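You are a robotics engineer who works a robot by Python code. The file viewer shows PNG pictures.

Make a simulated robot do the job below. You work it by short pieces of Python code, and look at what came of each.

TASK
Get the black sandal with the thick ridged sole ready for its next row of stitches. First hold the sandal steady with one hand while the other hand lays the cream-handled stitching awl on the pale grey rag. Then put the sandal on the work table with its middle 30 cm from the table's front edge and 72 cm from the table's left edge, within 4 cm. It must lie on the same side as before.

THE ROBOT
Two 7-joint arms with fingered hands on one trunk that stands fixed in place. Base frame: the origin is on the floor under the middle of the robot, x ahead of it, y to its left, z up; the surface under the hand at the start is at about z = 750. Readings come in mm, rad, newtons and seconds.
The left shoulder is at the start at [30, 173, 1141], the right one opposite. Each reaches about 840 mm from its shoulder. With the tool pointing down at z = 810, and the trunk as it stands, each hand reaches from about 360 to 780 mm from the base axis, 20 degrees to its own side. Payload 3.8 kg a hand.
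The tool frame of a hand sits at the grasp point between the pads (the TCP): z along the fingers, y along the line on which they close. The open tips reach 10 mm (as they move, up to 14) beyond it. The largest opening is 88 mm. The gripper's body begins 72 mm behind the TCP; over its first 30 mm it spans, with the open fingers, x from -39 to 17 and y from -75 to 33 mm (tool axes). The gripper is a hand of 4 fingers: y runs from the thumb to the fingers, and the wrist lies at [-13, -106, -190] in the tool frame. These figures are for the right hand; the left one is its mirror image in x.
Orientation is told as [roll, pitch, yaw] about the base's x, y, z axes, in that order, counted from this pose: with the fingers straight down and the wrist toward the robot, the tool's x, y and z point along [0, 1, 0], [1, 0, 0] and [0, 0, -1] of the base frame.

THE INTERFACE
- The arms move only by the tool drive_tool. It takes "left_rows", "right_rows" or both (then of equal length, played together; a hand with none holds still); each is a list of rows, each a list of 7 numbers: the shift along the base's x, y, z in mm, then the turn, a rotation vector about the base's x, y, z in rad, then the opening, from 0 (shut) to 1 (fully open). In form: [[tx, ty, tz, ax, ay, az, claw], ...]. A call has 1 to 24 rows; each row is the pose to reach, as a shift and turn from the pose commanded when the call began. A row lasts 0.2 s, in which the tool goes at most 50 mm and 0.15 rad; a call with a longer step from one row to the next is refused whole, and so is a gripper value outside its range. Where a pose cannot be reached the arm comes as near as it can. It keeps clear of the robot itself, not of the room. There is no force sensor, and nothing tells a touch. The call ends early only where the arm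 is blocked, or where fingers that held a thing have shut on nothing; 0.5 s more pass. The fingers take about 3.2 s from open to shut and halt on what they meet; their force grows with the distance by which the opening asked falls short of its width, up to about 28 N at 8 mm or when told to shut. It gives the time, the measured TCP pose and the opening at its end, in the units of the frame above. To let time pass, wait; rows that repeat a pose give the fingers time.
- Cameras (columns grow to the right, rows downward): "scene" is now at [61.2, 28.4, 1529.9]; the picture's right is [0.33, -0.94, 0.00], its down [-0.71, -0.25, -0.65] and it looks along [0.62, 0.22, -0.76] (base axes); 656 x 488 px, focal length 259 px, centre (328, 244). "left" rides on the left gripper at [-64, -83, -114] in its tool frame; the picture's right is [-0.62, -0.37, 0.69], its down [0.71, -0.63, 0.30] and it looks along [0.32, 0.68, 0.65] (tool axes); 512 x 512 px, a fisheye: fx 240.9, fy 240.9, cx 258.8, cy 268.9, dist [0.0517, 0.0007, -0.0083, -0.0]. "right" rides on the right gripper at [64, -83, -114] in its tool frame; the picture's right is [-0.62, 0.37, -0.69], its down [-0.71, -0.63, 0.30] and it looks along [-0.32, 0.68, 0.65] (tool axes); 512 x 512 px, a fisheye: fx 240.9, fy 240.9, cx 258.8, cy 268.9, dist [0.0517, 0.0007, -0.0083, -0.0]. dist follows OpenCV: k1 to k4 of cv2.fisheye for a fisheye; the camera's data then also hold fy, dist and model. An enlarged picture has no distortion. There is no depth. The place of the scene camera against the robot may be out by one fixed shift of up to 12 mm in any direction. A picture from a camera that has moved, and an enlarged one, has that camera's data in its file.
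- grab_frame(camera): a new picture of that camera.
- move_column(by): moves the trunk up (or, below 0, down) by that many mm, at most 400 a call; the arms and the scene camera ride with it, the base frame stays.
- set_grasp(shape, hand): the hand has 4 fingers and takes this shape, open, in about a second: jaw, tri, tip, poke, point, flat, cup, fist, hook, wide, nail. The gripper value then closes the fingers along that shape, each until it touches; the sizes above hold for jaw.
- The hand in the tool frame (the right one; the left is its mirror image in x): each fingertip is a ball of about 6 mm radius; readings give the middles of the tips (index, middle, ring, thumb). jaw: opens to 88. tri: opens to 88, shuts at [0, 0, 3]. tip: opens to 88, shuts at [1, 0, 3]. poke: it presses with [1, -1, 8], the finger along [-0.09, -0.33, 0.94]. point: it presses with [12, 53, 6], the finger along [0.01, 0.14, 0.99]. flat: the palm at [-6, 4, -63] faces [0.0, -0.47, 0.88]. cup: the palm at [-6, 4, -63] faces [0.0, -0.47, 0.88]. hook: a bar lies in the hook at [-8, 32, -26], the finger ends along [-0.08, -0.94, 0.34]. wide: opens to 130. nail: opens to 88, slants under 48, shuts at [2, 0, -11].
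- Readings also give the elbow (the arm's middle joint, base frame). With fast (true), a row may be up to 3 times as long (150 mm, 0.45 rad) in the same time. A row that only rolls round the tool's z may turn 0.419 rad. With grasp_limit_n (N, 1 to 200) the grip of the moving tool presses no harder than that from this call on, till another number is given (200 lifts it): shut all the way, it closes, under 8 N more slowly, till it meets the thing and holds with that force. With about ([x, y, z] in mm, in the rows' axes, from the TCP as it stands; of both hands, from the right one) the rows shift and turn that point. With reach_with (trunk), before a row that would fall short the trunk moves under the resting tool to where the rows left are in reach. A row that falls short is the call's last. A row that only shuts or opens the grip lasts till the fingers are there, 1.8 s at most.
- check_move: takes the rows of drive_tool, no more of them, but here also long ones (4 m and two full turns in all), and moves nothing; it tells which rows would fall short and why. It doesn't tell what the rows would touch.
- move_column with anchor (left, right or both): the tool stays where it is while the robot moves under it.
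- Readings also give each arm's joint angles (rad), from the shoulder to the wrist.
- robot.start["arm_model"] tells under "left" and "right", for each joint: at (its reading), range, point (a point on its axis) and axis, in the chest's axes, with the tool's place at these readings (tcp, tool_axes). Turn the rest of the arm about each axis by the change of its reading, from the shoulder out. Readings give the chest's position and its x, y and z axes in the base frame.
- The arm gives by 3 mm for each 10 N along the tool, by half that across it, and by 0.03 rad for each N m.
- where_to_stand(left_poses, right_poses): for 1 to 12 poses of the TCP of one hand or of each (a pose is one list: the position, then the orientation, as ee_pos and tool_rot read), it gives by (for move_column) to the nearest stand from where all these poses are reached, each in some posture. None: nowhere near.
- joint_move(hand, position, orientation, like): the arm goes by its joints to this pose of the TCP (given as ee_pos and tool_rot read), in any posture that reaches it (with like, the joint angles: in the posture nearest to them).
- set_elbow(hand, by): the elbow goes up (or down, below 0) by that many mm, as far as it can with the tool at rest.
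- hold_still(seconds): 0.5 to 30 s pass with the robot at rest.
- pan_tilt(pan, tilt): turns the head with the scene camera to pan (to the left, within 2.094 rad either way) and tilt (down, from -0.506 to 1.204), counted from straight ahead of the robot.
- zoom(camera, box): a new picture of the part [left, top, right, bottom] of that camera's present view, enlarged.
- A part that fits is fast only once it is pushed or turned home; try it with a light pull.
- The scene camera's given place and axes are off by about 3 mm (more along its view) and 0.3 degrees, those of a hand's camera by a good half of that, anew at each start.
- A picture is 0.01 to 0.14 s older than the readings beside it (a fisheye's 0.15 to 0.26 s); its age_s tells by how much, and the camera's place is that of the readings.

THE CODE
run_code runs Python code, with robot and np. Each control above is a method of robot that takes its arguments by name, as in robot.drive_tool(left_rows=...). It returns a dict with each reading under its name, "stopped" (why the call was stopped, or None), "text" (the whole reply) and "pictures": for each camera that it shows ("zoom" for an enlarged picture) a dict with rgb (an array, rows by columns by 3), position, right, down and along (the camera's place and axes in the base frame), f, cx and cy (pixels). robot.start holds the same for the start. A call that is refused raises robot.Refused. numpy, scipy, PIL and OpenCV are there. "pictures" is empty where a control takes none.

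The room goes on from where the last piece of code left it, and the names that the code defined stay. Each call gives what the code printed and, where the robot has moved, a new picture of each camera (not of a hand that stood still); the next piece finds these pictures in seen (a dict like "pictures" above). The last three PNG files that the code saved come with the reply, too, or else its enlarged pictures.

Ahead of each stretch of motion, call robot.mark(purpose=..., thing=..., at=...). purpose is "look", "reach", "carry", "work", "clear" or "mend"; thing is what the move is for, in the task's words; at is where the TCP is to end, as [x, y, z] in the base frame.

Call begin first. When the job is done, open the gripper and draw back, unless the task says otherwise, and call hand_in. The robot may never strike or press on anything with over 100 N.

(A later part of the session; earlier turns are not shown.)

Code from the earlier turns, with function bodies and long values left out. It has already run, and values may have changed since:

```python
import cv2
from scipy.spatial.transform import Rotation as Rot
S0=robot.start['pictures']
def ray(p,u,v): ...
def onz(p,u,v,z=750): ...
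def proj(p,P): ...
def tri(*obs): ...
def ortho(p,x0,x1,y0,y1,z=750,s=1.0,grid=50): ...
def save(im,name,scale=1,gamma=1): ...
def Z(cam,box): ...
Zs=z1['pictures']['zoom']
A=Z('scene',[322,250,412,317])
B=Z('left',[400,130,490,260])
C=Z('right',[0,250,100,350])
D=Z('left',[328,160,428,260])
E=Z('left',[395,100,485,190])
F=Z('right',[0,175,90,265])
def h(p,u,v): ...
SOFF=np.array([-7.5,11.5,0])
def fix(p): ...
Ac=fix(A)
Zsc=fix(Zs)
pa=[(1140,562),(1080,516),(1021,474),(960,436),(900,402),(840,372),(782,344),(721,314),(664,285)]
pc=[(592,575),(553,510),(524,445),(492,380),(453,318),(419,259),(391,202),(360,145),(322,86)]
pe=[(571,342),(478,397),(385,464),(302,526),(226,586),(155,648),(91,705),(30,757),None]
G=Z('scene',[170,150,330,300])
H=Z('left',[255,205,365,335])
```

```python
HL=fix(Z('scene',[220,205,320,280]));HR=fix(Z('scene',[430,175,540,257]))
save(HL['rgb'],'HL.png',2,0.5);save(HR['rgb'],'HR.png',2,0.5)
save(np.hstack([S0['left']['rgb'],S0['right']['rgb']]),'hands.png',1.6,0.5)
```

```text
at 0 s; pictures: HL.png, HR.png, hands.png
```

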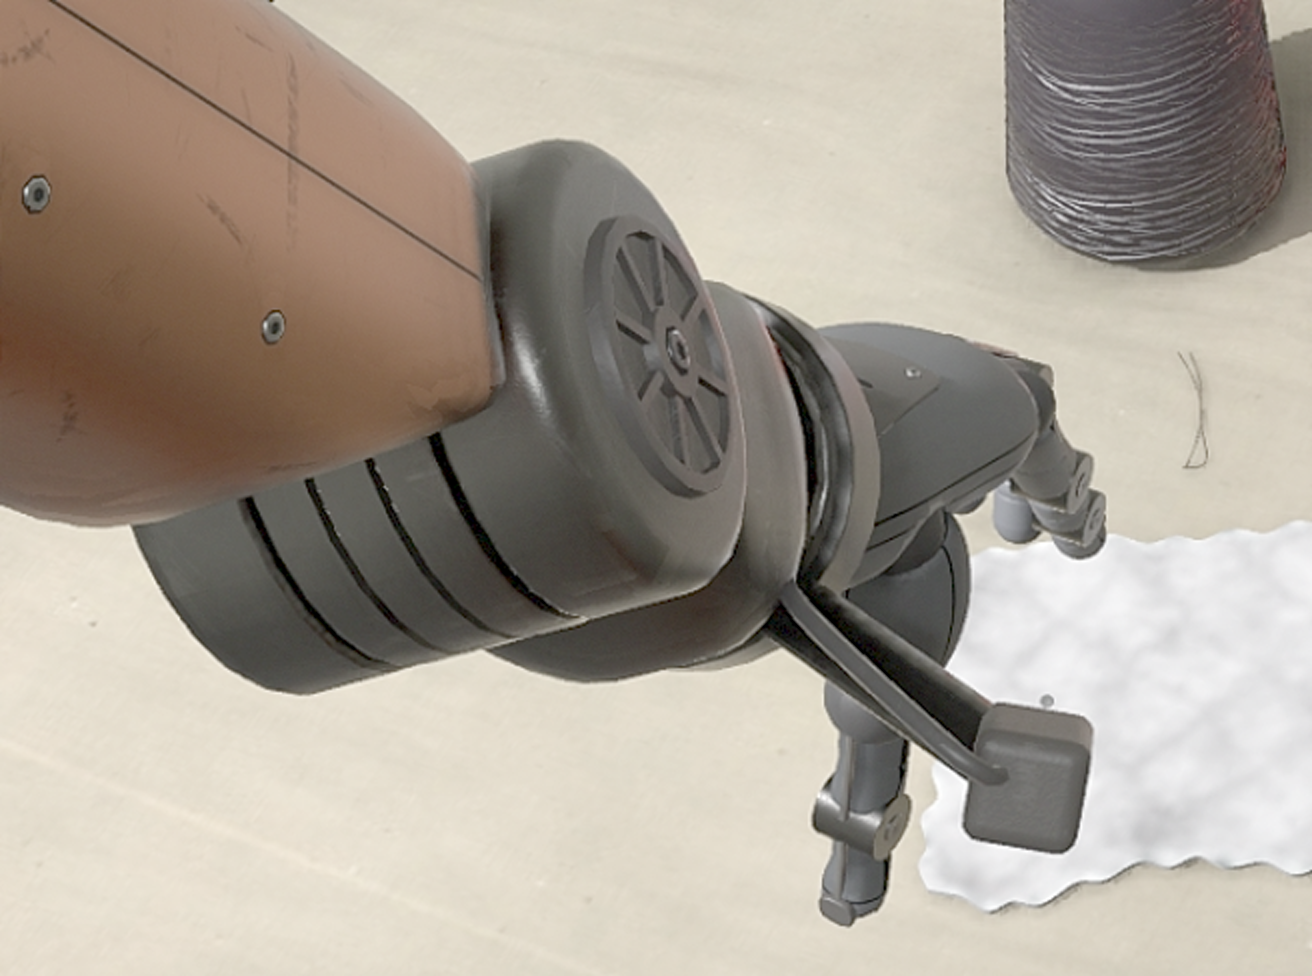

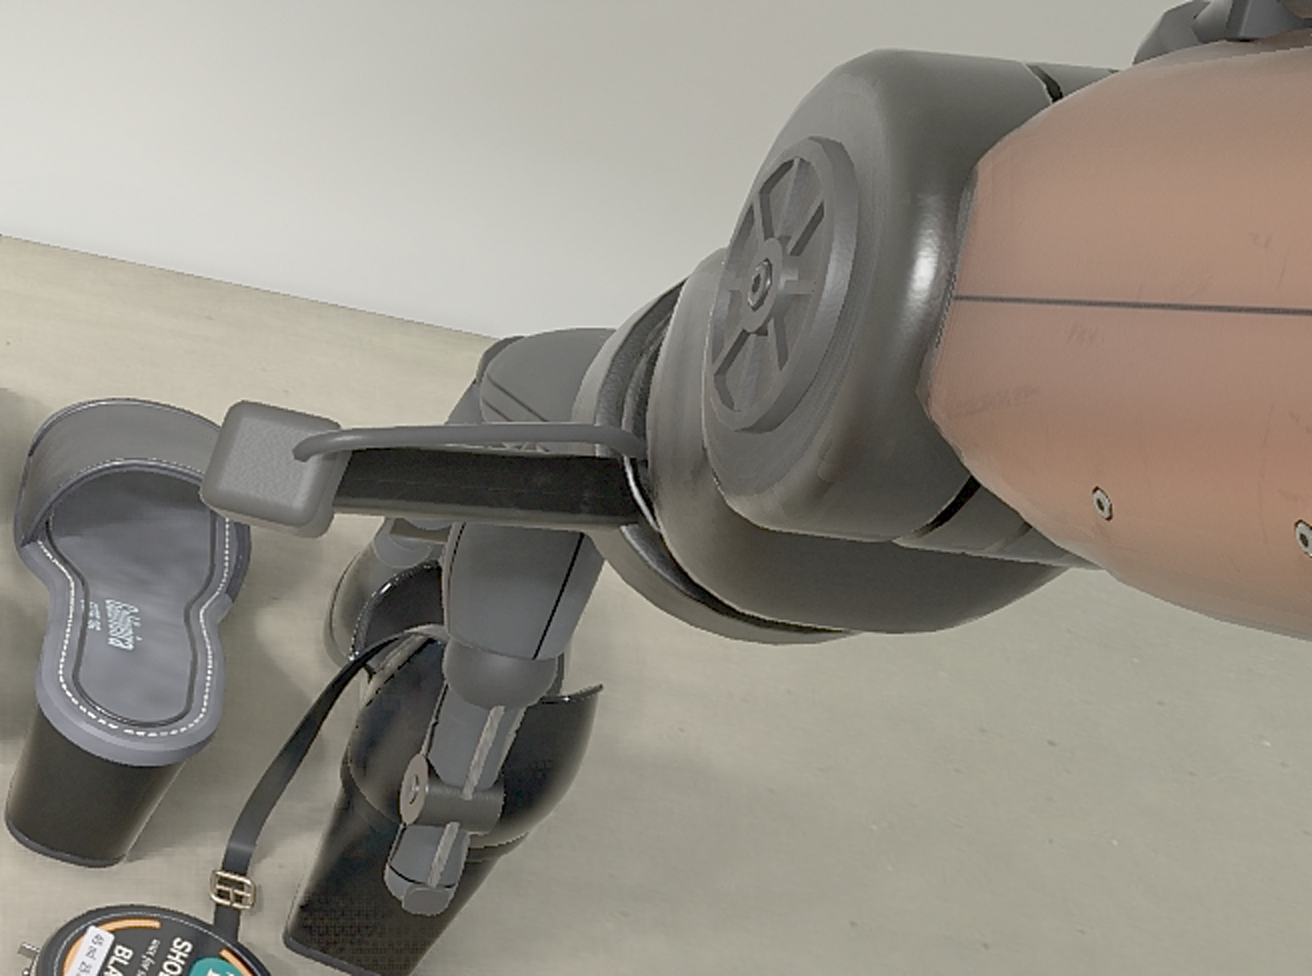

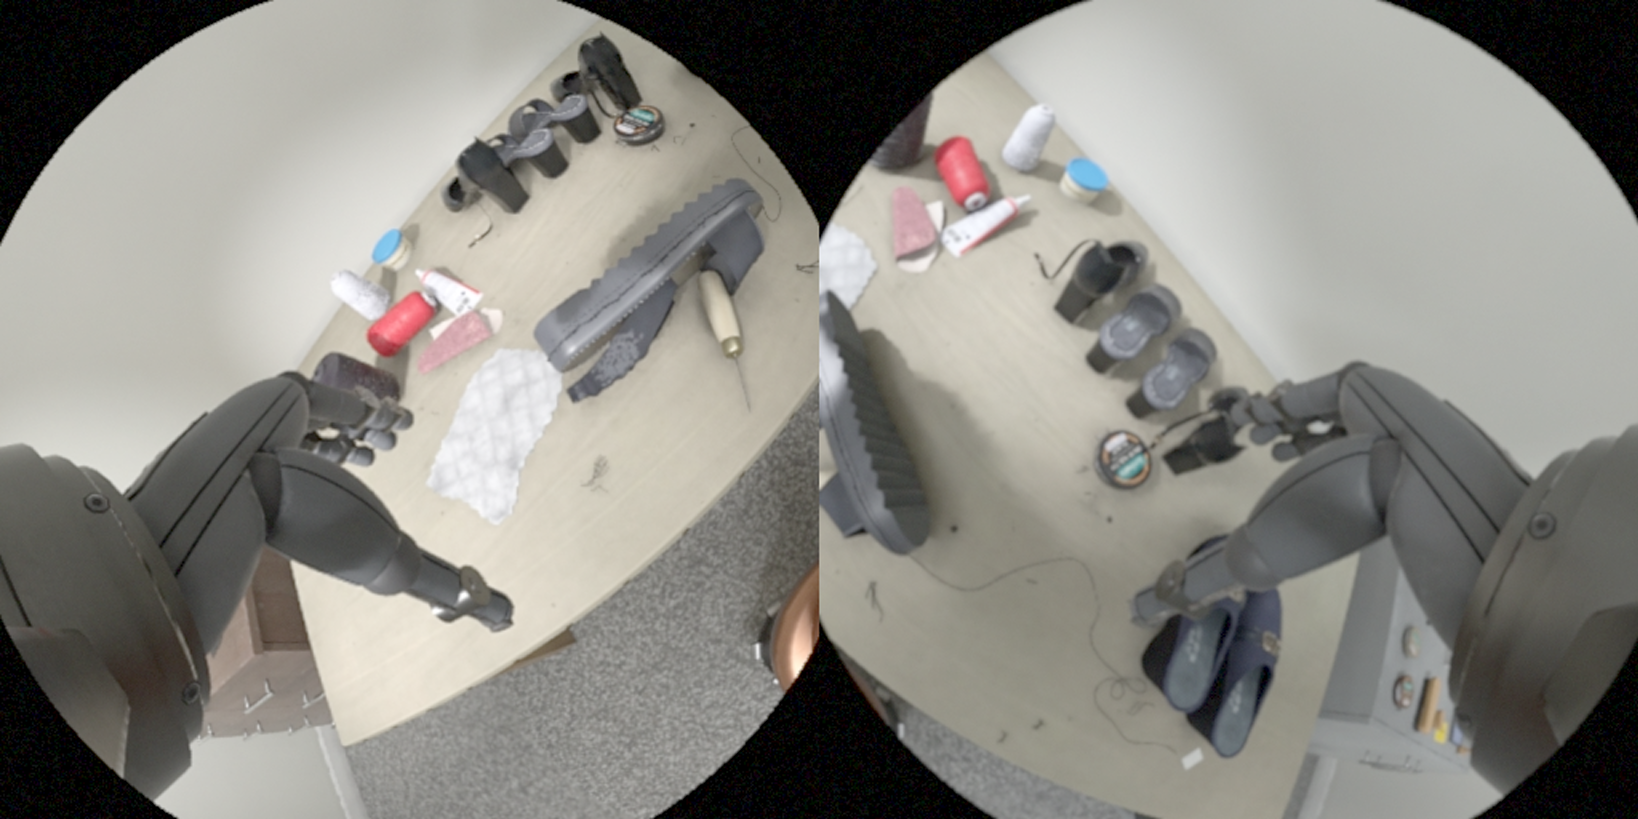

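```python
R0=np.array([[0,1,0],[1,0,0],[0,0,-1.]]).T
def Rof(rpy): return Rot.from_euler('xyz',rpy).as_matrix()@R0
def rpyof(R): return Rot.from_matrix(R@R0.T).as_euler('xyz')
st=robot.start
def totool(P,hand='left',s=st): return (np.array(P)-s[hand+'_ee_pos'])@Rof(s[hand+'_tool_rot'])
for n,l,s in [('ttip',(497,612),(855,900)),('tIP',(460,595),(862,820)),('tMCP',(385,562),(865,705)),('iMCP',(297,392),(1030,400)),('itip',(403,420),(1080,540))]:
    X,r=tri((S0['left'],l[0]/1.6,l[1]/1.6),h(HL,*s));print(n,totool(X),r)
def seg(a,b,ra,rb,n=5):
    return [list(np.array(a)*(1-t)+np.array(b)*t)+[ra*(1-t)+rb*t] for t in np.linspace(0,1,n)]
def handmodel(hand,width=88,ring=True):
    g=width/2+6;k=g/50
    S=[]
    S+=seg([0,-g,1],[0,-g*0.75-13,-16],6,8,4)+seg([0,-g*0.75-13,-16],[0,-g*0.4-17,-38],8,9,4)+seg([0,-g*0.4-17,-38],[0,-12,-68],10,15,4)
    for x,xm in [(5,9),(-9,-9),(-23,-27)]:
        if x==-23 and not ring:
            S+=seg([xm,15,-58],[xm,27,-30],9,8,3)+seg([xm,27,-30],[xm,8,-20],8,7,3)
        else:
            S+=seg([x,g,2],[(x+xm)/2,g*0.6+19,-28],6,8,5)+seg([(x+xm)/2,g*0.6+19,-28],[xm,22,-58],8,10,4)
    for x in (2,-11,-23):
        S+=seg([x,15,-66],[x*0.7-4,-40,-105],15,20,5)
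    S+=seg([-13,-60,-129],[-13,-106,-190],42,58,4)
    S+=seg([20,-75,-130],[66,-88,-120],10,10,3)+[[67,-90,-121,19]]
    S=np.array(S,float)
    if hand=='left': S[:,0]*=-1
    return S
def place(S,p,R): return np.c_[S[:,:3]@R.T+p,S[:,3]]
def draw(p,Ss,scale=2,gamma=0.6):
    im=cv2.resize((255*(p['rgb']/255.)**gamma).astype(np.uint8),None,fx=scale,fy=scale,interpolation=cv2.INTER_CUBIC)
    for S,col in Ss:
        for s in S:
            uv=proj(p,s[:3]);d=(s[:3]-p['position'])@p['along'] if p.get('model')!='fisheye' else np.linalg.norm(s[:3]-p['position'])
            if d>20: cv2.circle(im,(int(uv[0]*scale),int(uv[1]*scale)),max(1,int(p['f']*s[3]/d*scale)),col,1)
    return im
save(draw(HL,[(place(handmodel('left'),st['left_ee_pos'],R0),(255,0,0))]),'m1.png')
# sandal frame
a=np.array([0.31,0.95,0]);a/=np.linalg.norm(a);nh=np.array([a[1],-a[0],0]);ez=np.array([0,0,1.])
ln=np.radians(22);w=-np.sin(ln)*nh+np.cos(ln)*ez;n=np.cos(ln)*nh+np.sin(ln)*ez
SF=np.array([a,n,w])
def onplane(p,u,v,nrm,c):
    o,d=ray(p,u,v);return o+d*(c-o@nrm)/(d@nrm)
print('rim')
for uv in [(392,333),(440,365),(485,412),(522,455),(538,490),(515,520),(490,545),(468,547),(325,470)]:
    P=onplane(*h(B,*uv),a,177.5);print(P.round(1),(SF@P).round(1))
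print('insole top edge')
for pp,uv in [(B,(392,333)),(B,(300,400)),(B,(240,455)),(B,(175,510)),(D,(850,215)),(D,(700,335)),(D,(560,445)),(D,(400,570)),(D,(250,685)),(B,(692,108)),(B,(780,50)),(B,(835,38))]:
    P=onplane(*h(pp,*uv),n,746);print(P.round(1),(SF@P).round(1))
for P in [(509.2,67.1,814.4),(546.7,197.6,781),(530,202.2,782),(560.9,188.5,788.1),(601.3,178.9,807),(536.9,89.3,823.9),(510,18.5,838.6),(549.2,127.1,823),(500.8,-59.2,814.9),(492.1,-19.2,834.1),(471,-9.7,804.1),(514.6,-30.7,846.9),(526,-3.4,848.9),(536.9,24.2,846.6),(542.4,38,843.2),(548.3,51.5,839),(554,65.6,835.6),(559,79.8,832.7)]:
    print(P,(SF@np.array(P)).round(1))
```

```text
ttip [  2.1 -47.    6.2] [0.6, 0.6]
tIP [  1.  -40.3 -12.2] [0.3, 0.3]
tMCP [ -0.1 -31.6 -40.7] [1.6, 1.6]
iMCP [ -7.9  31.2 -62.5] [0.3, 0.3]
itip [-7.6 46.3 -3. ] [0.0, 0.0]
rim
[511.1  19.9 822.2] [177.5 752.7 582.6]
[497.8  24.3 822. ] [177.5 739.8 587.7]
[486.1  28.1 816.9] [177.5 726.4 587.6]
[476.6  31.2 811.6] [177.5 715.2 586.4]
[472.3  32.6 804.4] [177.5 708.3 581.5]
[477.5  30.9 789.8] [177.5 707.8 565.8]
[483.9  28.8 774.7] [177.5 708.4 549.3]
[490.1  26.8 767.7] [177.5 711.9 540.4]
[538.6  11.  753.7] [177.5 753.9 508.3]
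insole top edge
[499.7  31.9 840.3] [185.4 746.  604.8]
[505.4  45.8 837.4] [200.4 746.  601.7]
[511.8  54.1 828.7] [210.2 746.  592.4]
[518.5  64.7 821.1] [222.3 746.  584.2]
[520.8  69.7 819.4] [227.8 746.  582.3]
[531.3  88.8 809.5] [249.2 746.  571.7]
[542.1 109.5 799.9] [272.3 746.  561.3]
[556.4 137.2 787.5] [303.  746.  547.9]
[571.7 167.7 775.1] [336.8 746.  534.6]
[483.2  -4.6 851. ] [145.5 746.  616.4]
[480.  -15.2 850.2] [134.4 746.  615.6]
[480.9 -27.1 839.1] [123.4 746.  603.6]
(509.2, 67.1, 814.4) [221.8 734.6 581.6]
(546.7, 197.6, 781) [357.4 717.6 552.4]
(530, 202.2, 782) [356.6 701.9 559.8]
(560.9, 188.5, 788.1) [353.2 735.4 552.9]
(601.3, 178.9, 807) [356.6 780.9 554.9]
(536.9, 89.3, 823.9) [251.5 756.2 583.1]
(510, 18.5, 838.6) [175.8 758.4 598.1]
(549.2, 127.1, 823) [291.2 755.8 582.3]
(500.8, -59.2, 814.9) [ 99.1 763.7 570.3]
(492.1, -19.2, 834.1) [134.4 751.7 595.9]
(471, -9.7, 804.1) [136.9 719.2 576.7]
(514.6, -30.7, 846.9) [130.5 779.7 598.4]
(526, -3.4, 848.9) [159.9 782.6 599.4]
(536.9, 24.2, 846.6) [189.6 783.4 596.6]
(542.4, 38, 843.2) [204.4 783.  593.1]
(548.3, 51.5, 839) [219.1 782.8 588.6]
(554, 65.6, 835.6) [234.2 782.5 585.1]
(559, 79.8, 832.7) [249.3 781.7 582.3]
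at 0 s; pictures: m1.png
```

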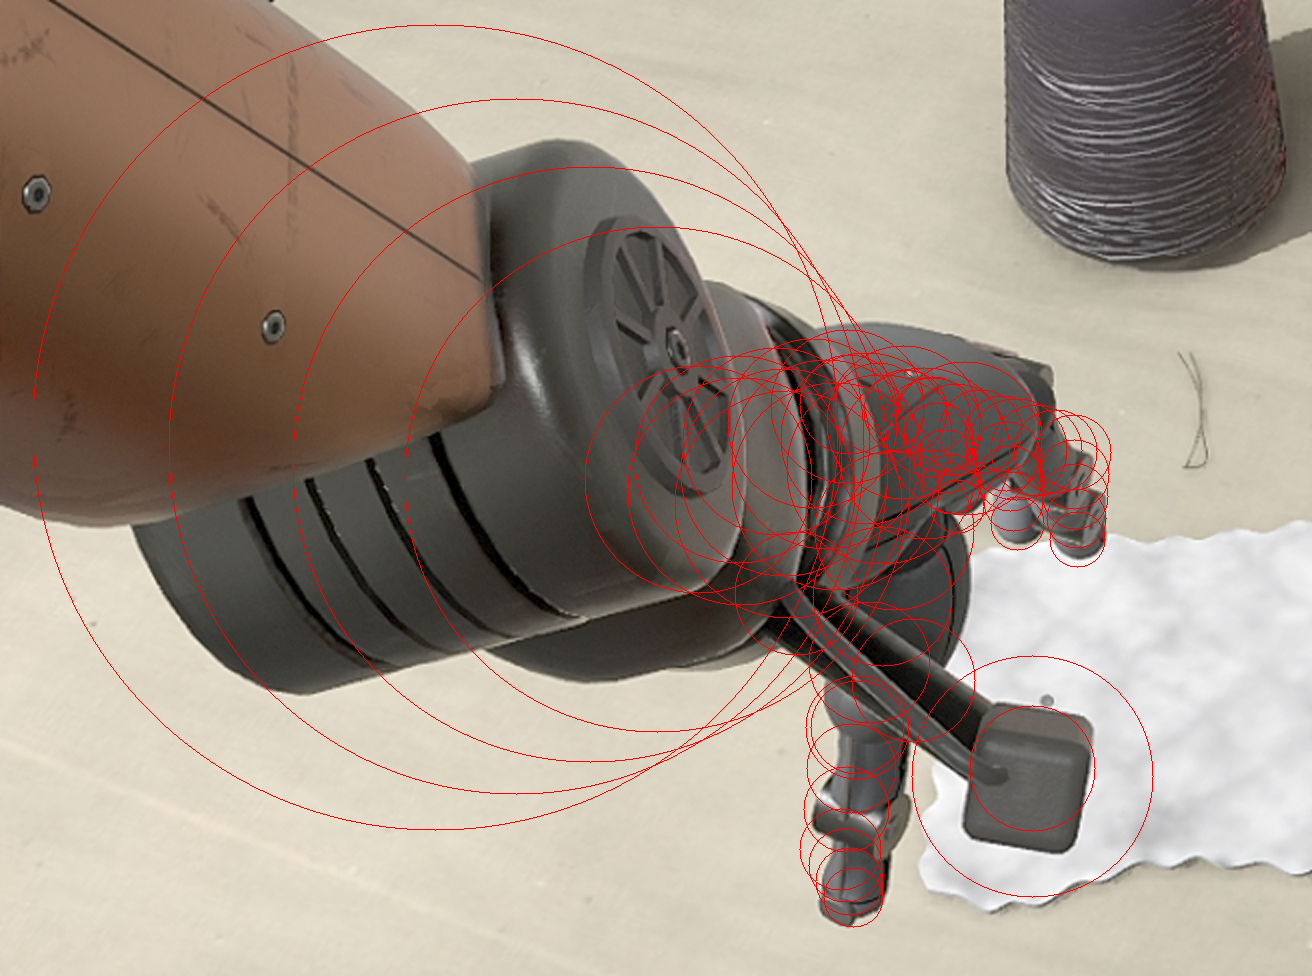

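```python
def handmodel(hand,width=88,ring=True):
    g=width/2+6
    S=[]
    S+=seg([0,-g,1],[0,-g*0.7-7,-13],6,8,4)+seg([0,-g*0.7-7,-13],[0,-g*0.3-17,-40],8,9,4)+seg([0,-g*0.3-17,-40],[0,-12,-68],10,15,4)
    for x,xm in [(5,9),(-9,-9),(-23,-27)]:
        if x==-23 and not ring:
            S+=seg([xm,15,-58],[xm,27,-30],9,8,3)+seg([xm,27,-30],[xm,8,-20],8,7,3)
        else:
            S+=seg([x,g,2],[(x+xm)/2,g*0.6+19,-28],6,8,5)+seg([(x+xm)/2,g*0.6+19,-28],[xm,24,-60],8,10,4)
    for x in (2,-11,-23):
        S+=seg([x,17,-68],[x*0.7-4,-40,-105],15,20,5)
    S+=seg([-13,-60,-129],[-13,-106,-190],37,48,4)
    S+=seg([20,-75,-130],[66,-88,-120],9,9,3)+[[67,-90,-121,15]]
    S=np.array(S,float)
    if hand=='left': S[:,0]*=-1
    return S
def sandalpts():
    P=[]
    ss=[97,105,130,160,190,220,250,300,335,350,357];top=[565,582,598,600,597,589,583,582,575,562,550];bot=[545,520,500,494,496,503,509,510,517,530,545]
    for s in np.arange(97,358,4):
        t=np.interp(s,ss,top);b=np.interp(s,ss,bot);ni=735+(353-s)*0.068
        for ww in np.linspace(b,t,20): P+=[[s,ni,ww],[s,783,ww]]
        for nn in np.linspace(ni,783,9): P+=[[s,nn,t],[s,nn,b]]
    ns=len(P)
    for s in np.linspace(134,180,10):
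        apex=np.interp(s,[134,180],[716,703])
        for t in np.linspace(0,np.pi,30):
            c,sn=np.cos(t),np.sin(t)
            P.append([s,749-(749-apex)*abs(sn)**0.65,548+47*np.sign(c)*abs(c)**0.65])
    for s in np.linspace(222,357,30):
        hi=np.interp(s,[222,260,357],[744,741,718]);lo=np.interp(s,[222,290,357],[734,708,700]);hw=np.interp(s,[222,300,340,357],[36,36,24,5])
        for nn in np.linspace(lo,hi,6): P+=[[s,nn,547+hw],[s,nn,547-hw]]
    P=np.array(P)@SF
    return np.c_[P,np.zeros(len(P))],ns
SP,ns=sandalpts()
def clear(S,T,info=False):
    d=np.linalg.norm(S[:,None,:3]-T[None,:,:3],axis=2)-S[:,None,3]-T[None,:,3]
    if info: 
        i,j=np.unravel_index(d.argmin(),d.shape);return round(d.min(),1),int(i),int(j)
    return round(float(d.min()),1)
def rv(axis,deg): return Rot.from_rotvec(np.array(axis)/np.linalg.norm(axis)*np.radians(deg)).as_matrix()
def Rright(phi,pitch=0):
    z=-w*np.cos(np.radians(phi))+a*np.sin(np.radians(phi));y=n
    return rv(a,pitch)@np.array([np.cross(y,z),y,z]).T
da=np.array([0.8,-0.6,0]);ya=np.array([-0.6,-0.8,0])
def Rleft(th,pitch=0,dyaw=0):
    z=-ez*np.cos(np.radians(th))+da*np.sin(np.radians(th));y=ya
    return rv(ez,dyaw)@rv(da,pitch)@np.array([np.cross(y,z),y,z]).T
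PR=np.array([208,764,576])@SF;print(PR)
PL=np.array([472,56.7,763.])
save(draw(Ac,[(SP,(255,0,0))]),'m1.png');save(draw(B,[(SP,(255,0,0))]),'m2.png');save(draw(C,[(SP,(255,0,0))]),'m3.png')
for phi in (25,35,45):
  for pr in (0,10):
    HRm=place(handmodel('right',38),PR,Rright(phi,pr))
    print('phi',phi,'pitch',pr,'strap',clear(HRm,SP[ns:],1))
    for th in (15,25,35,45):
        out=[]
        for pl in (0,-10):
            HLm=place(handmodel('left',42,False),PL,Rleft(th,pl))
            out+=[clear(HRm,HLm,1),clear(HLm,SP,1),round((HLm[:,2]-HLm[:,3]).min(),1)]
        print('   th',th,out)
```

```text
[532.818  44.927 820.257]
phi 25 pitch 0 strap (np.float64(8.9), 6, 271)
   th 15 [(np.float64(-0.8), 8, 47), (np.float64(-5.5), 32, 4048), np.float64(753.8), (np.float64(-1.1), 8, 46), (np.float64(-6.4), 32, 4077), np.float64(751.4)]
   th 25 [(np.float64(13.1), 8, 47), (np.float64(-5.3), 34, 4109), np.float64(753.1), (np.float64(10.9), 8, 46), (np.float64(-3.2), 32, 4107), np.float64(751.4)]
   th 35 [(np.float64(25.2), 2, 35), (np.float64(-1.1), 34, 4108), np.float64(752.5), (np.float64(21.6), 2, 35), (np.float64(1.2), 34, 4108), np.float64(751.5)]
   th 45 [(np.float64(27.8), 3, 35), (np.float64(5.2), 34, 4108), np.float64(752.1), (np.float64(24.5), 2, 35), (np.float64(6.7), 34, 4107), np.float64(751.6)]
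phi 25 pitch 10 strap (np.float64(8.1), 0, 306)
   th 15 [(np.float64(4.7), 8, 47), (np.float64(-5.5), 32, 4048), np.float64(753.8), (np.float64(5.7), 6, 46), (np.float64(-6.4), 32, 4077), np.float64(751.4)]
   th 25 [(np.float64(18.5), 8, 47), (np.float64(-5.3), 34, 4109), np.float64(753.1), (np.float64(17.1), 8, 46), (np.float64(-3.2), 32, 4107), np.float64(751.4)]
   th 35 [(np.float64(27.2), 0, 35), (np.float64(-1.1), 34, 4108), np.float64(752.5), (np.float64(23.1), 0, 35), (np.float64(1.2), 34, 4108), np.float64(751.5)]
   th 45 [(np.float64(30.0), 1, 35), (np.float64(5.2), 34, 4108), np.float64(752.1), (np.float64(26.1), 0, 35), (np.float64(6.7), 34, 4107), np.float64(751.6)]
phi 35 pitch 0 strap (np.float64(3.6), 6, 271)
   th 15 [(np.float64(2.5), 8, 47), (np.float64(-5.5), 32, 4048), np.float64(753.8), (np.float64(0.9), 8, 46), (np.float64(-6.4), 32, 4077), np.float64(751.4)]
   th 25 [(np.float64(15.1), 8, 46), (np.float64(-5.3), 34, 4109), np.float64(753.1), (np.float64(13.3), 8, 46), (np.float64(-3.2), 32, 4107), np.float64(751.4)]
   th 35 [(np.float64(24.4), 3, 35), (np.float64(-1.1), 34, 4108), np.float64(752.5), (np.float64(21.1), 2, 35), (np.float64(1.2), 34, 4108), np.float64(751.5)]
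   th 45 [(np.float64(27.0), 3, 35), (np.float64(5.2), 34, 4108), np.float64(752.1), (np.float64(24.1), 3, 35), (np.float64(6.7), 34, 4107), np.float64(751.6)]
phi 35 pitch 10 strap (np.float64(6.6), 6, 270)
   th 15 [(np.float64(6.5), 8, 47), (np.float64(-5.5), 32, 4048), np.float64(753.8), (np.float64(6.1), 6, 46), (np.float64(-6.4), 32, 4077), np.float64(751.4)]
   th 25 [(np.float64(20.5), 8, 47), (np.float64(-5.3), 34, 4109), np.float64(753.1), (np.float64(17.9), 5, 30), (np.float64(-3.2), 32, 4107), np.float64(751.4)]
   th 35 [(np.float64(27.0), 1, 35), (np.float64(-1.1), 34, 4108), np.float64(752.5), (np.float64(23.2), 0, 35), (np.float64(1.2), 34, 4108), np.float64(751.5)]
   th 45 [(np.float64(29.7), 1, 35), (np.float64(5.2), 34, 4108), np.float64(752.1), (np.float64(26.1), 1, 35), (np.float64(6.7), 34, 4107), np.float64(751.6)]
phi 45 pitch 0 strap (np.float64(-1.7), 6, 271)
   th 15 [(np.float64(4.5), 8, 46), (np.float64(-5.5), 32, 4048), np.float64(753.8), (np.float64(4.3), 8, 46), (np.float64(-6.4), 32, 4077), np.float64(751.4)]
   th 25 [(np.float64(16.2), 8, 30), (np.float64(-5.3), 34, 4109), np.float64(753.1), (np.float64(15.0), 6, 31), (np.float64(-3.2), 32, 4107), np.float64(751.4)]
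   th 35 [(np.float64(23.4), 3, 35), (np.float64(-1.1), 34, 4108), np.float64(752.5), (np.float64(20.5), 3, 35), (np.float64(1.2), 34, 4108), np.float64(751.5)]
   th 45 [(np.float64(26.3), 3, 35), (np.float64(5.2), 34, 4108), np.float64(752.1), (np.float64(23.6), 3, 35), (np.float64(6.7), 34, 4107), np.float64(751.6)]
phi 45 pitch 10 strap (np.float64(1.9), 6, 270)
   th 15 [(np.float64(8.9), 8, 46), (np.float64(-5.5), 32, 4048), np.float64(753.8), (np.float64(7.5), 6, 46), (np.float64(-6.4), 32, 4077), np.float64(751.4)]
   th 25 [(np.float64(20.9), 8, 46), (np.float64(-5.3), 34, 4109), np.float64(753.1), (np.float64(18.5), 5, 30), (np.float64(-3.2), 32, 4107), np.float64(751.4)]
   th 35 [(np.float64(26.4), 2, 35), (np.float64(-1.1), 34, 4108), np.float64(752.5), (np.float64(22.9), 1, 35), (np.float64(1.2), 34, 4108), np.float64(751.5)]
   th 45 [(np.float64(29.1), 2, 35), (np.float64(5.2), 34, 4108), np.float64(752.1), (np.float64(25.8), 1, 35), (np.float64(6.7), 34, 4107), np.float64(751.6)]
at 0 s; pictures: m1.png, m2.png, m3.png
```

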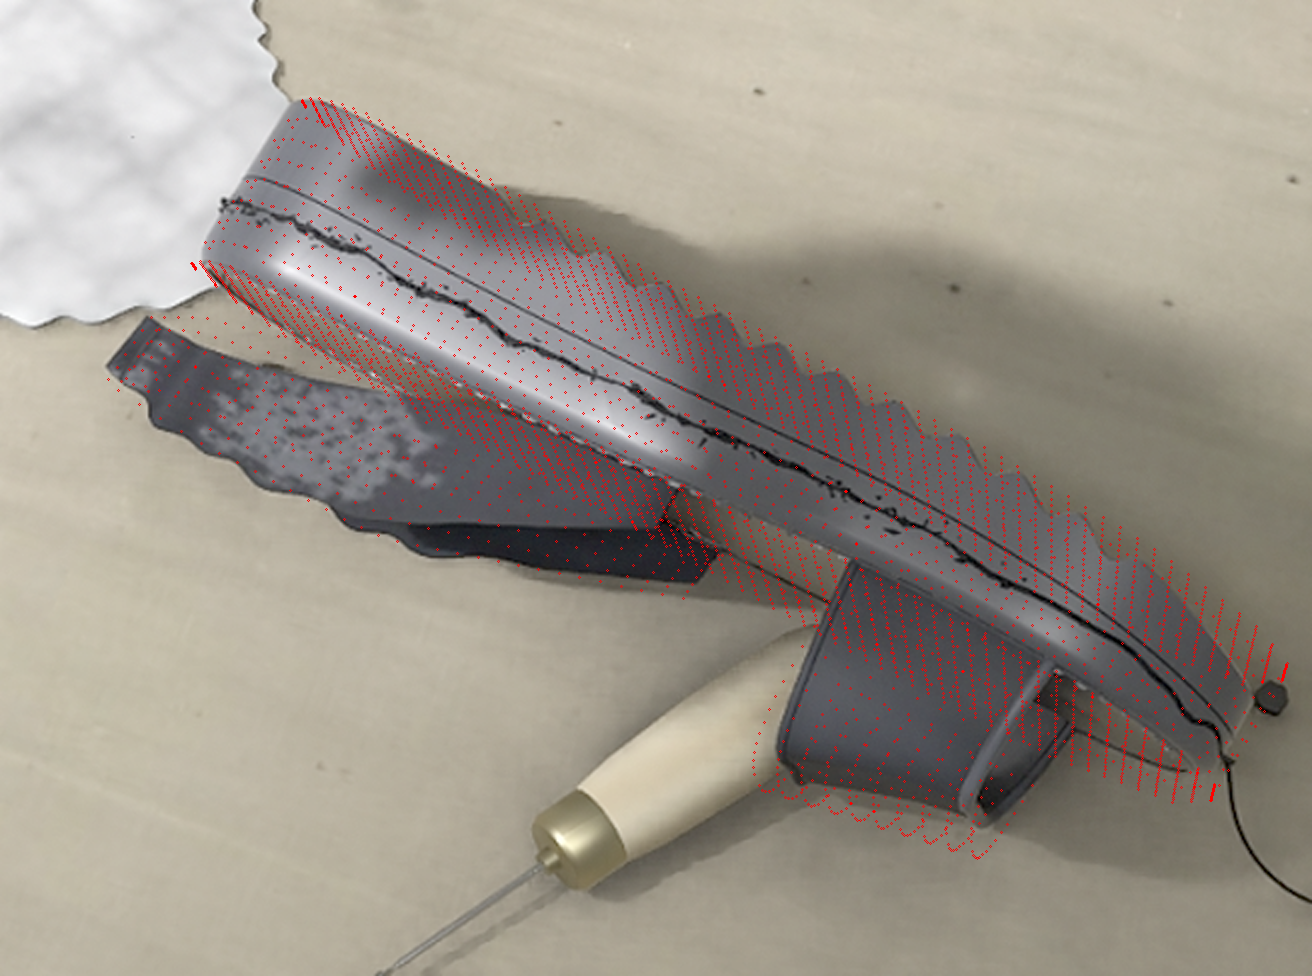

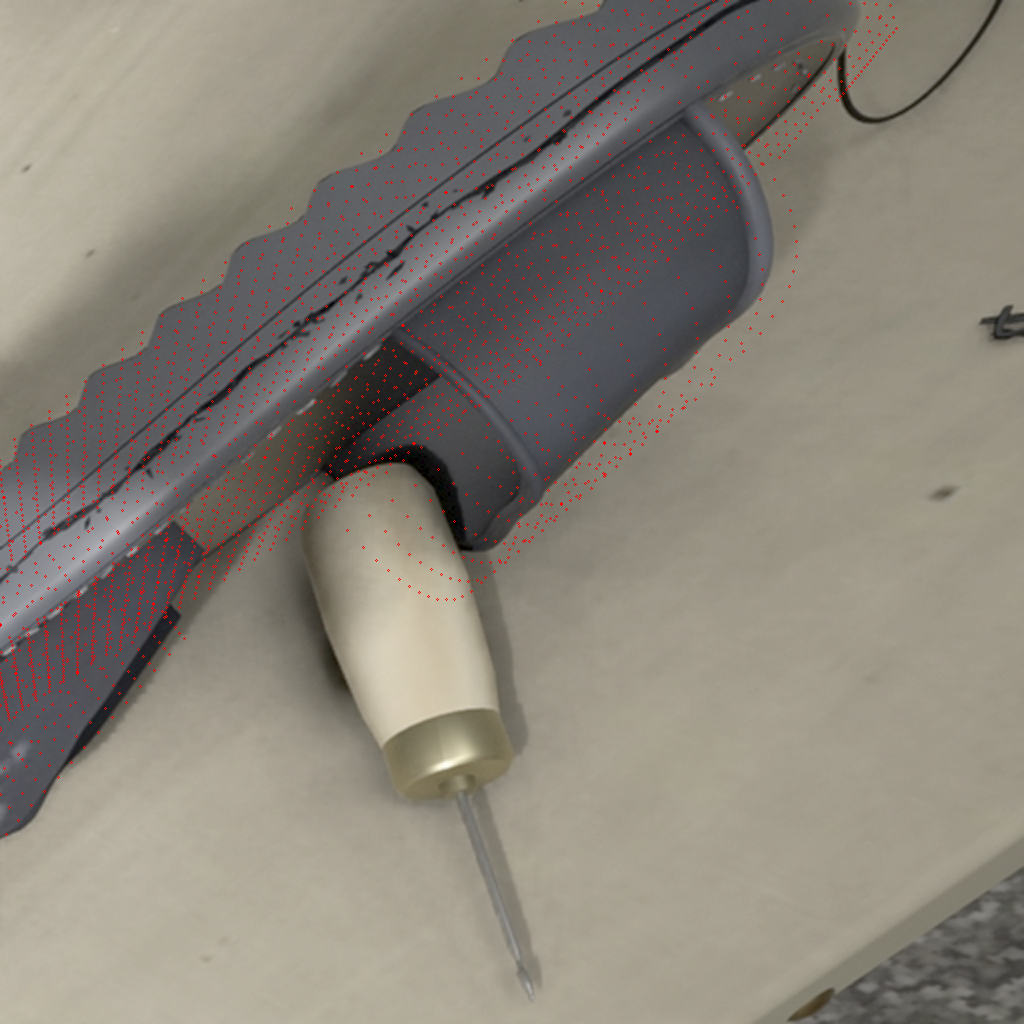

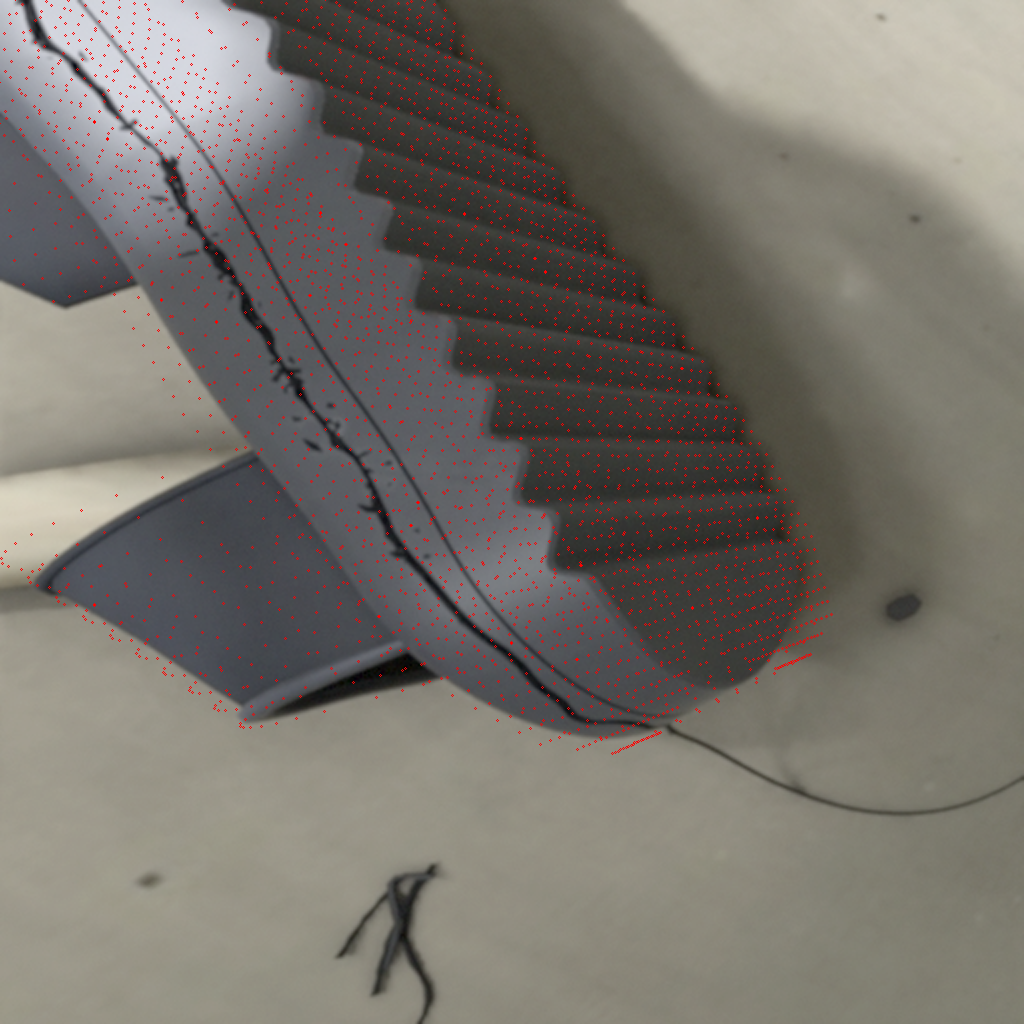

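```python
from scipy.optimize import least_squares
from scipy.spatial.transform import Slerp
AM=st['arm_model'];CH=np.array(st['chest position'])
def fk(hand,q):
    m=AM[hand];R=np.eye(3);t=np.zeros(3);pts=[]
    for i in range(7):
        p=np.array(m['point'][i]);ax=np.array(m['axis'][i]);ax=ax/np.linalg.norm(ax)
        pts.append(R@p+t+CH)
        Ri=Rot.from_rotvec(ax*(q[i]-m['at'][i])).as_matrix()
        t=t+R@(p-Ri@p);R=R@Ri
    return R@np.array(m['tcp'])+t+CH,R@np.array(m['tool_axes']).T,np.array(pts)
def ik(hand,P,R,q0):
    rg=np.array(AM[hand]['range']);q0=np.array(q0)
    def f(q):
        p,r,_=fk(hand,q);return np.r_[p-P,200*Rot.from_matrix(r@R.T).as_rotvec(),2*(q-q0)]
    s=least_squares(f,np.clip(q0,rg[:,0]+1e-3,rg[:,1]-1e-3),bounds=(rg[:,0],rg[:,1]));return s.x,np.linalg.norm(s.fun[:6])
def follow(hand,poses,q,N=8):
    for (p0,r0),(p1,r1) in zip(poses[:-1],poses[1:]):
        sl=Slerp([0,1],Rot.from_matrix([r0,r1]))
        for t in np.linspace(0,1,N+1)[1:]:
            q,e=ik(hand,p0*(1-t)+p1*t,sl(t).as_matrix(),q)
        print(hand,p1.round(0),q.round(2),round(e,1),'elbow',fk(hand,q)[2][3].round(0),'wrist',fk(hand,q)[2][5].round(0))
    return q
cmd={hd:(np.array(st[hd+'_ee_pos'],float),Rof(st[hd+'_tool_rot'])) for hd in ('left','right')}
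def row(hand,P,R,c):
    p0,r0=cmd[hand];return [float(x) for x in np.r_[np.array(P)-p0,Rot.from_matrix(R@r0.T).as_rotvec(),c]]
RR=Rright(25,5);RL=Rleft(40,0)
SH=np.array([152,-64,0.])
pr=[cmd['right'],(PR-60*RR[:,2],RR),(PR,RR),(PR+SH,RR)]
PLr=np.array([597,285,766.])
pl=[cmd['left'],(PL-70*RL[:,2],RL),(PL,RL),(PL-25*da,RL),(np.array([470,200,850.]),RL),(PLr,RL)]
follow('right',pr,st['right_joint angles']);follow('left',pl,st['left_joint angles'])
print(rpyof(RR),rpyof(RL))
print(robot.check_move(right_rows=[row('right',*p,0.7) for p in pr[1:]])['text'])
print(robot.check_move(left_rows=[row('left',*p,0.5) for p in pl[1:]])['text'])
print(robot.check_move(right_rows=[row('right',*p,0.45) for p in [pr[1]]+[pr[2]]*6],left_rows=[row('left',*p,0.5) for p in [pl[0]]+pl])['text'])
```

```text
right [510.  26. 872.] [-0.71  1.18 -0.41  2.09  0.39 -0.92  0.54] 0.0 elbow [ 275.  -25. 1294.] wrist [ 339.  -15. 1001.]
right [533.  45. 820.] [-0.67  1.36 -0.39  1.89  0.43 -0.9   0.53] 0.0 elbow [ 292.   -9. 1240.] wrist [362.   4. 949.]
right [685. -19. 820.] [-0.38  1.43 -0.46  1.33  0.2  -0.51  0.51] 0.0 elbow [ 338.  -80. 1190.] wrist [514. -60. 949.]
left [436.  84. 817.] [ 0.24  1.01 -0.08  1.9  -2.03 -0.7  -0.64] 0.0 elbow [ 314.  289. 1249.] wrist [410. 236. 970.]
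left [472.  57. 763.] [ 0.21  1.22 -0.07  1.65 -2.03 -0.71 -0.58] 0.0 elbow [ 339.  263. 1191.] wrist [446. 209. 917.]
left [452.  72. 763.] [ 0.25  1.19 -0.07  1.73 -2.02 -0.69 -0.65] 0.0 elbow [ 333.  279. 1196.] wrist [426. 224. 917.]
left [470. 200. 850.] [ 0.3   0.94 -0.25  1.67 -2.26 -1.02 -0.46] 0.0 elbow [ 297.  315. 1262.] wrist [ 444.  352. 1004.]
left [597. 285. 766.] [ 0.51  1.65 -0.29  0.23 -2.34 -1.52  0.02] 10.8 elbow [ 305.  307. 1029.] wrist [557. 430. 925.]
[ 0.436 -0.297 -0.315] [ 0.698  0.    -2.214]
every row is in reach
right fingertips at the last pose, as now bent (base frame): [[732.0, -29.0, 834.0], [731.0, -42.0, 828.0], [728.0, -55.0, 825.0], [641.0, -5.0, 804.0]]
left hand would fall short: row 5 (row 5: the arm is stretched; short by 18.0 mm and 0.0 rad; the last pose is in reach with the trunk moved by -50.0 mm; with reach_with the robot looks for a place from which the rows are in reach)
left fingertips at the last pose, as now bent (base frame): [[566.0, 246.0, 762.0], [575.0, 239.0, 770.0], [582.0, 233.0, 781.0], [628.0, 324.0, 766.0]]
left hand would fall short: row 7 (row 7: the arm is stretched; short by 17.0 mm and 0.0 rad; the last pose is in reach with the trunk moved by -50.0 mm; with reach_with the robot looks for a place from which the rows are in reach)
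left fingertips at the last pose, as now bent (base frame): [[566.0, 246.0, 762.0], [575.0, 239.0, 770.0], [582.0, 233.0, 781.0], [628.0, 324.0, 766.0]]
right fingertips at the last pose, as now bent (base frame): [[580.0, 35.0, 834.0], [579.0, 22.0, 828.0], [576.0, 9.0, 825.0], [489.0, 59.0, 804.0]]
at 0 s; pictures: scene
```

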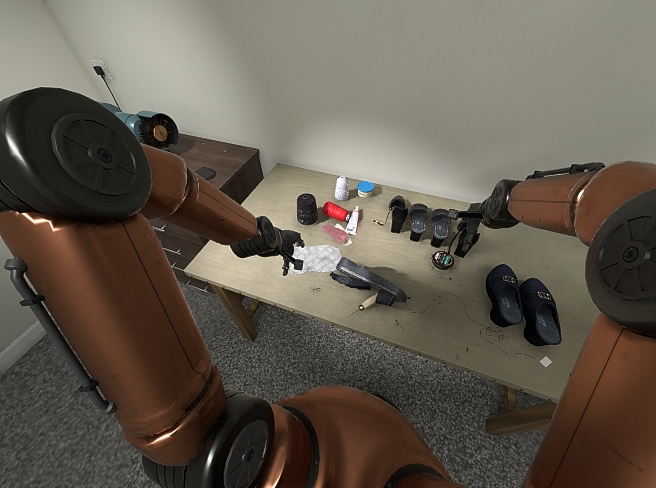

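```python
robot.mark(purpose='reach',thing='cream-handled stitching awl',at=[float(x) for x in PL])
r=robot.set_grasp(shape='tri',hand='left');print(r['text'])
HL2=fix(Z('scene',[262,220,318,278]));L2=Z('left',[130,200,340,410])
save(HL2['rgb'],'HL.png',1.5,0.5);save(L2['rgb'],'L2.png',2,0.5)
```

```text
time: 0.9
left_ee_pos: [419.8, 266.8, 980.8]
left_tool_rot: [0.0, 0.0, 0.0]
left_gripper_width: 86.4
left_shape: tri
left_fingertips: [[-6.0, 48.7, 1.9], [7.7, 49.7, 2.8], [20.9, -6.7, -42.3], [0.1, -49.7, 0.6]]
left_joint angles: [0.049, 0.265, -0.276, 2.353, 0.105, -0.185, -0.518]
left_elbow: [148.1, 291.9, 1421.6]
right_ee_pos: [580.9, -137.9, 1062.5]
right_tool_rot: [0.0, -0.001, 0.0]
right_gripper_width: 87.6
right_shape: jaw
right_fingertips: [[4.8, 49.8, 1.6], [-8.4, 49.8, 3.0], [-22.6, 50.5, 0.2], [0.0, -50.5, 1.2]]
right_joint angles: [-0.599, 0.632, -0.649, 1.714, -0.058, 0.272, 0.101]
right_elbow: [217.3, -160.3, 1406.8]
trunk travel left (down, up): [-148.0, 442.0]
chest position: [1.3, 0.5, 1140.5]
chest axes: [[1.0, 0.0, -0.0003], [0.0, 1.0, -0.0001], [0.0003, 0.0001, 1.0]]
head pan, tilt: [0.339, 0.859]
at 1 s; pictures: scene, HL.png, L2.png
```

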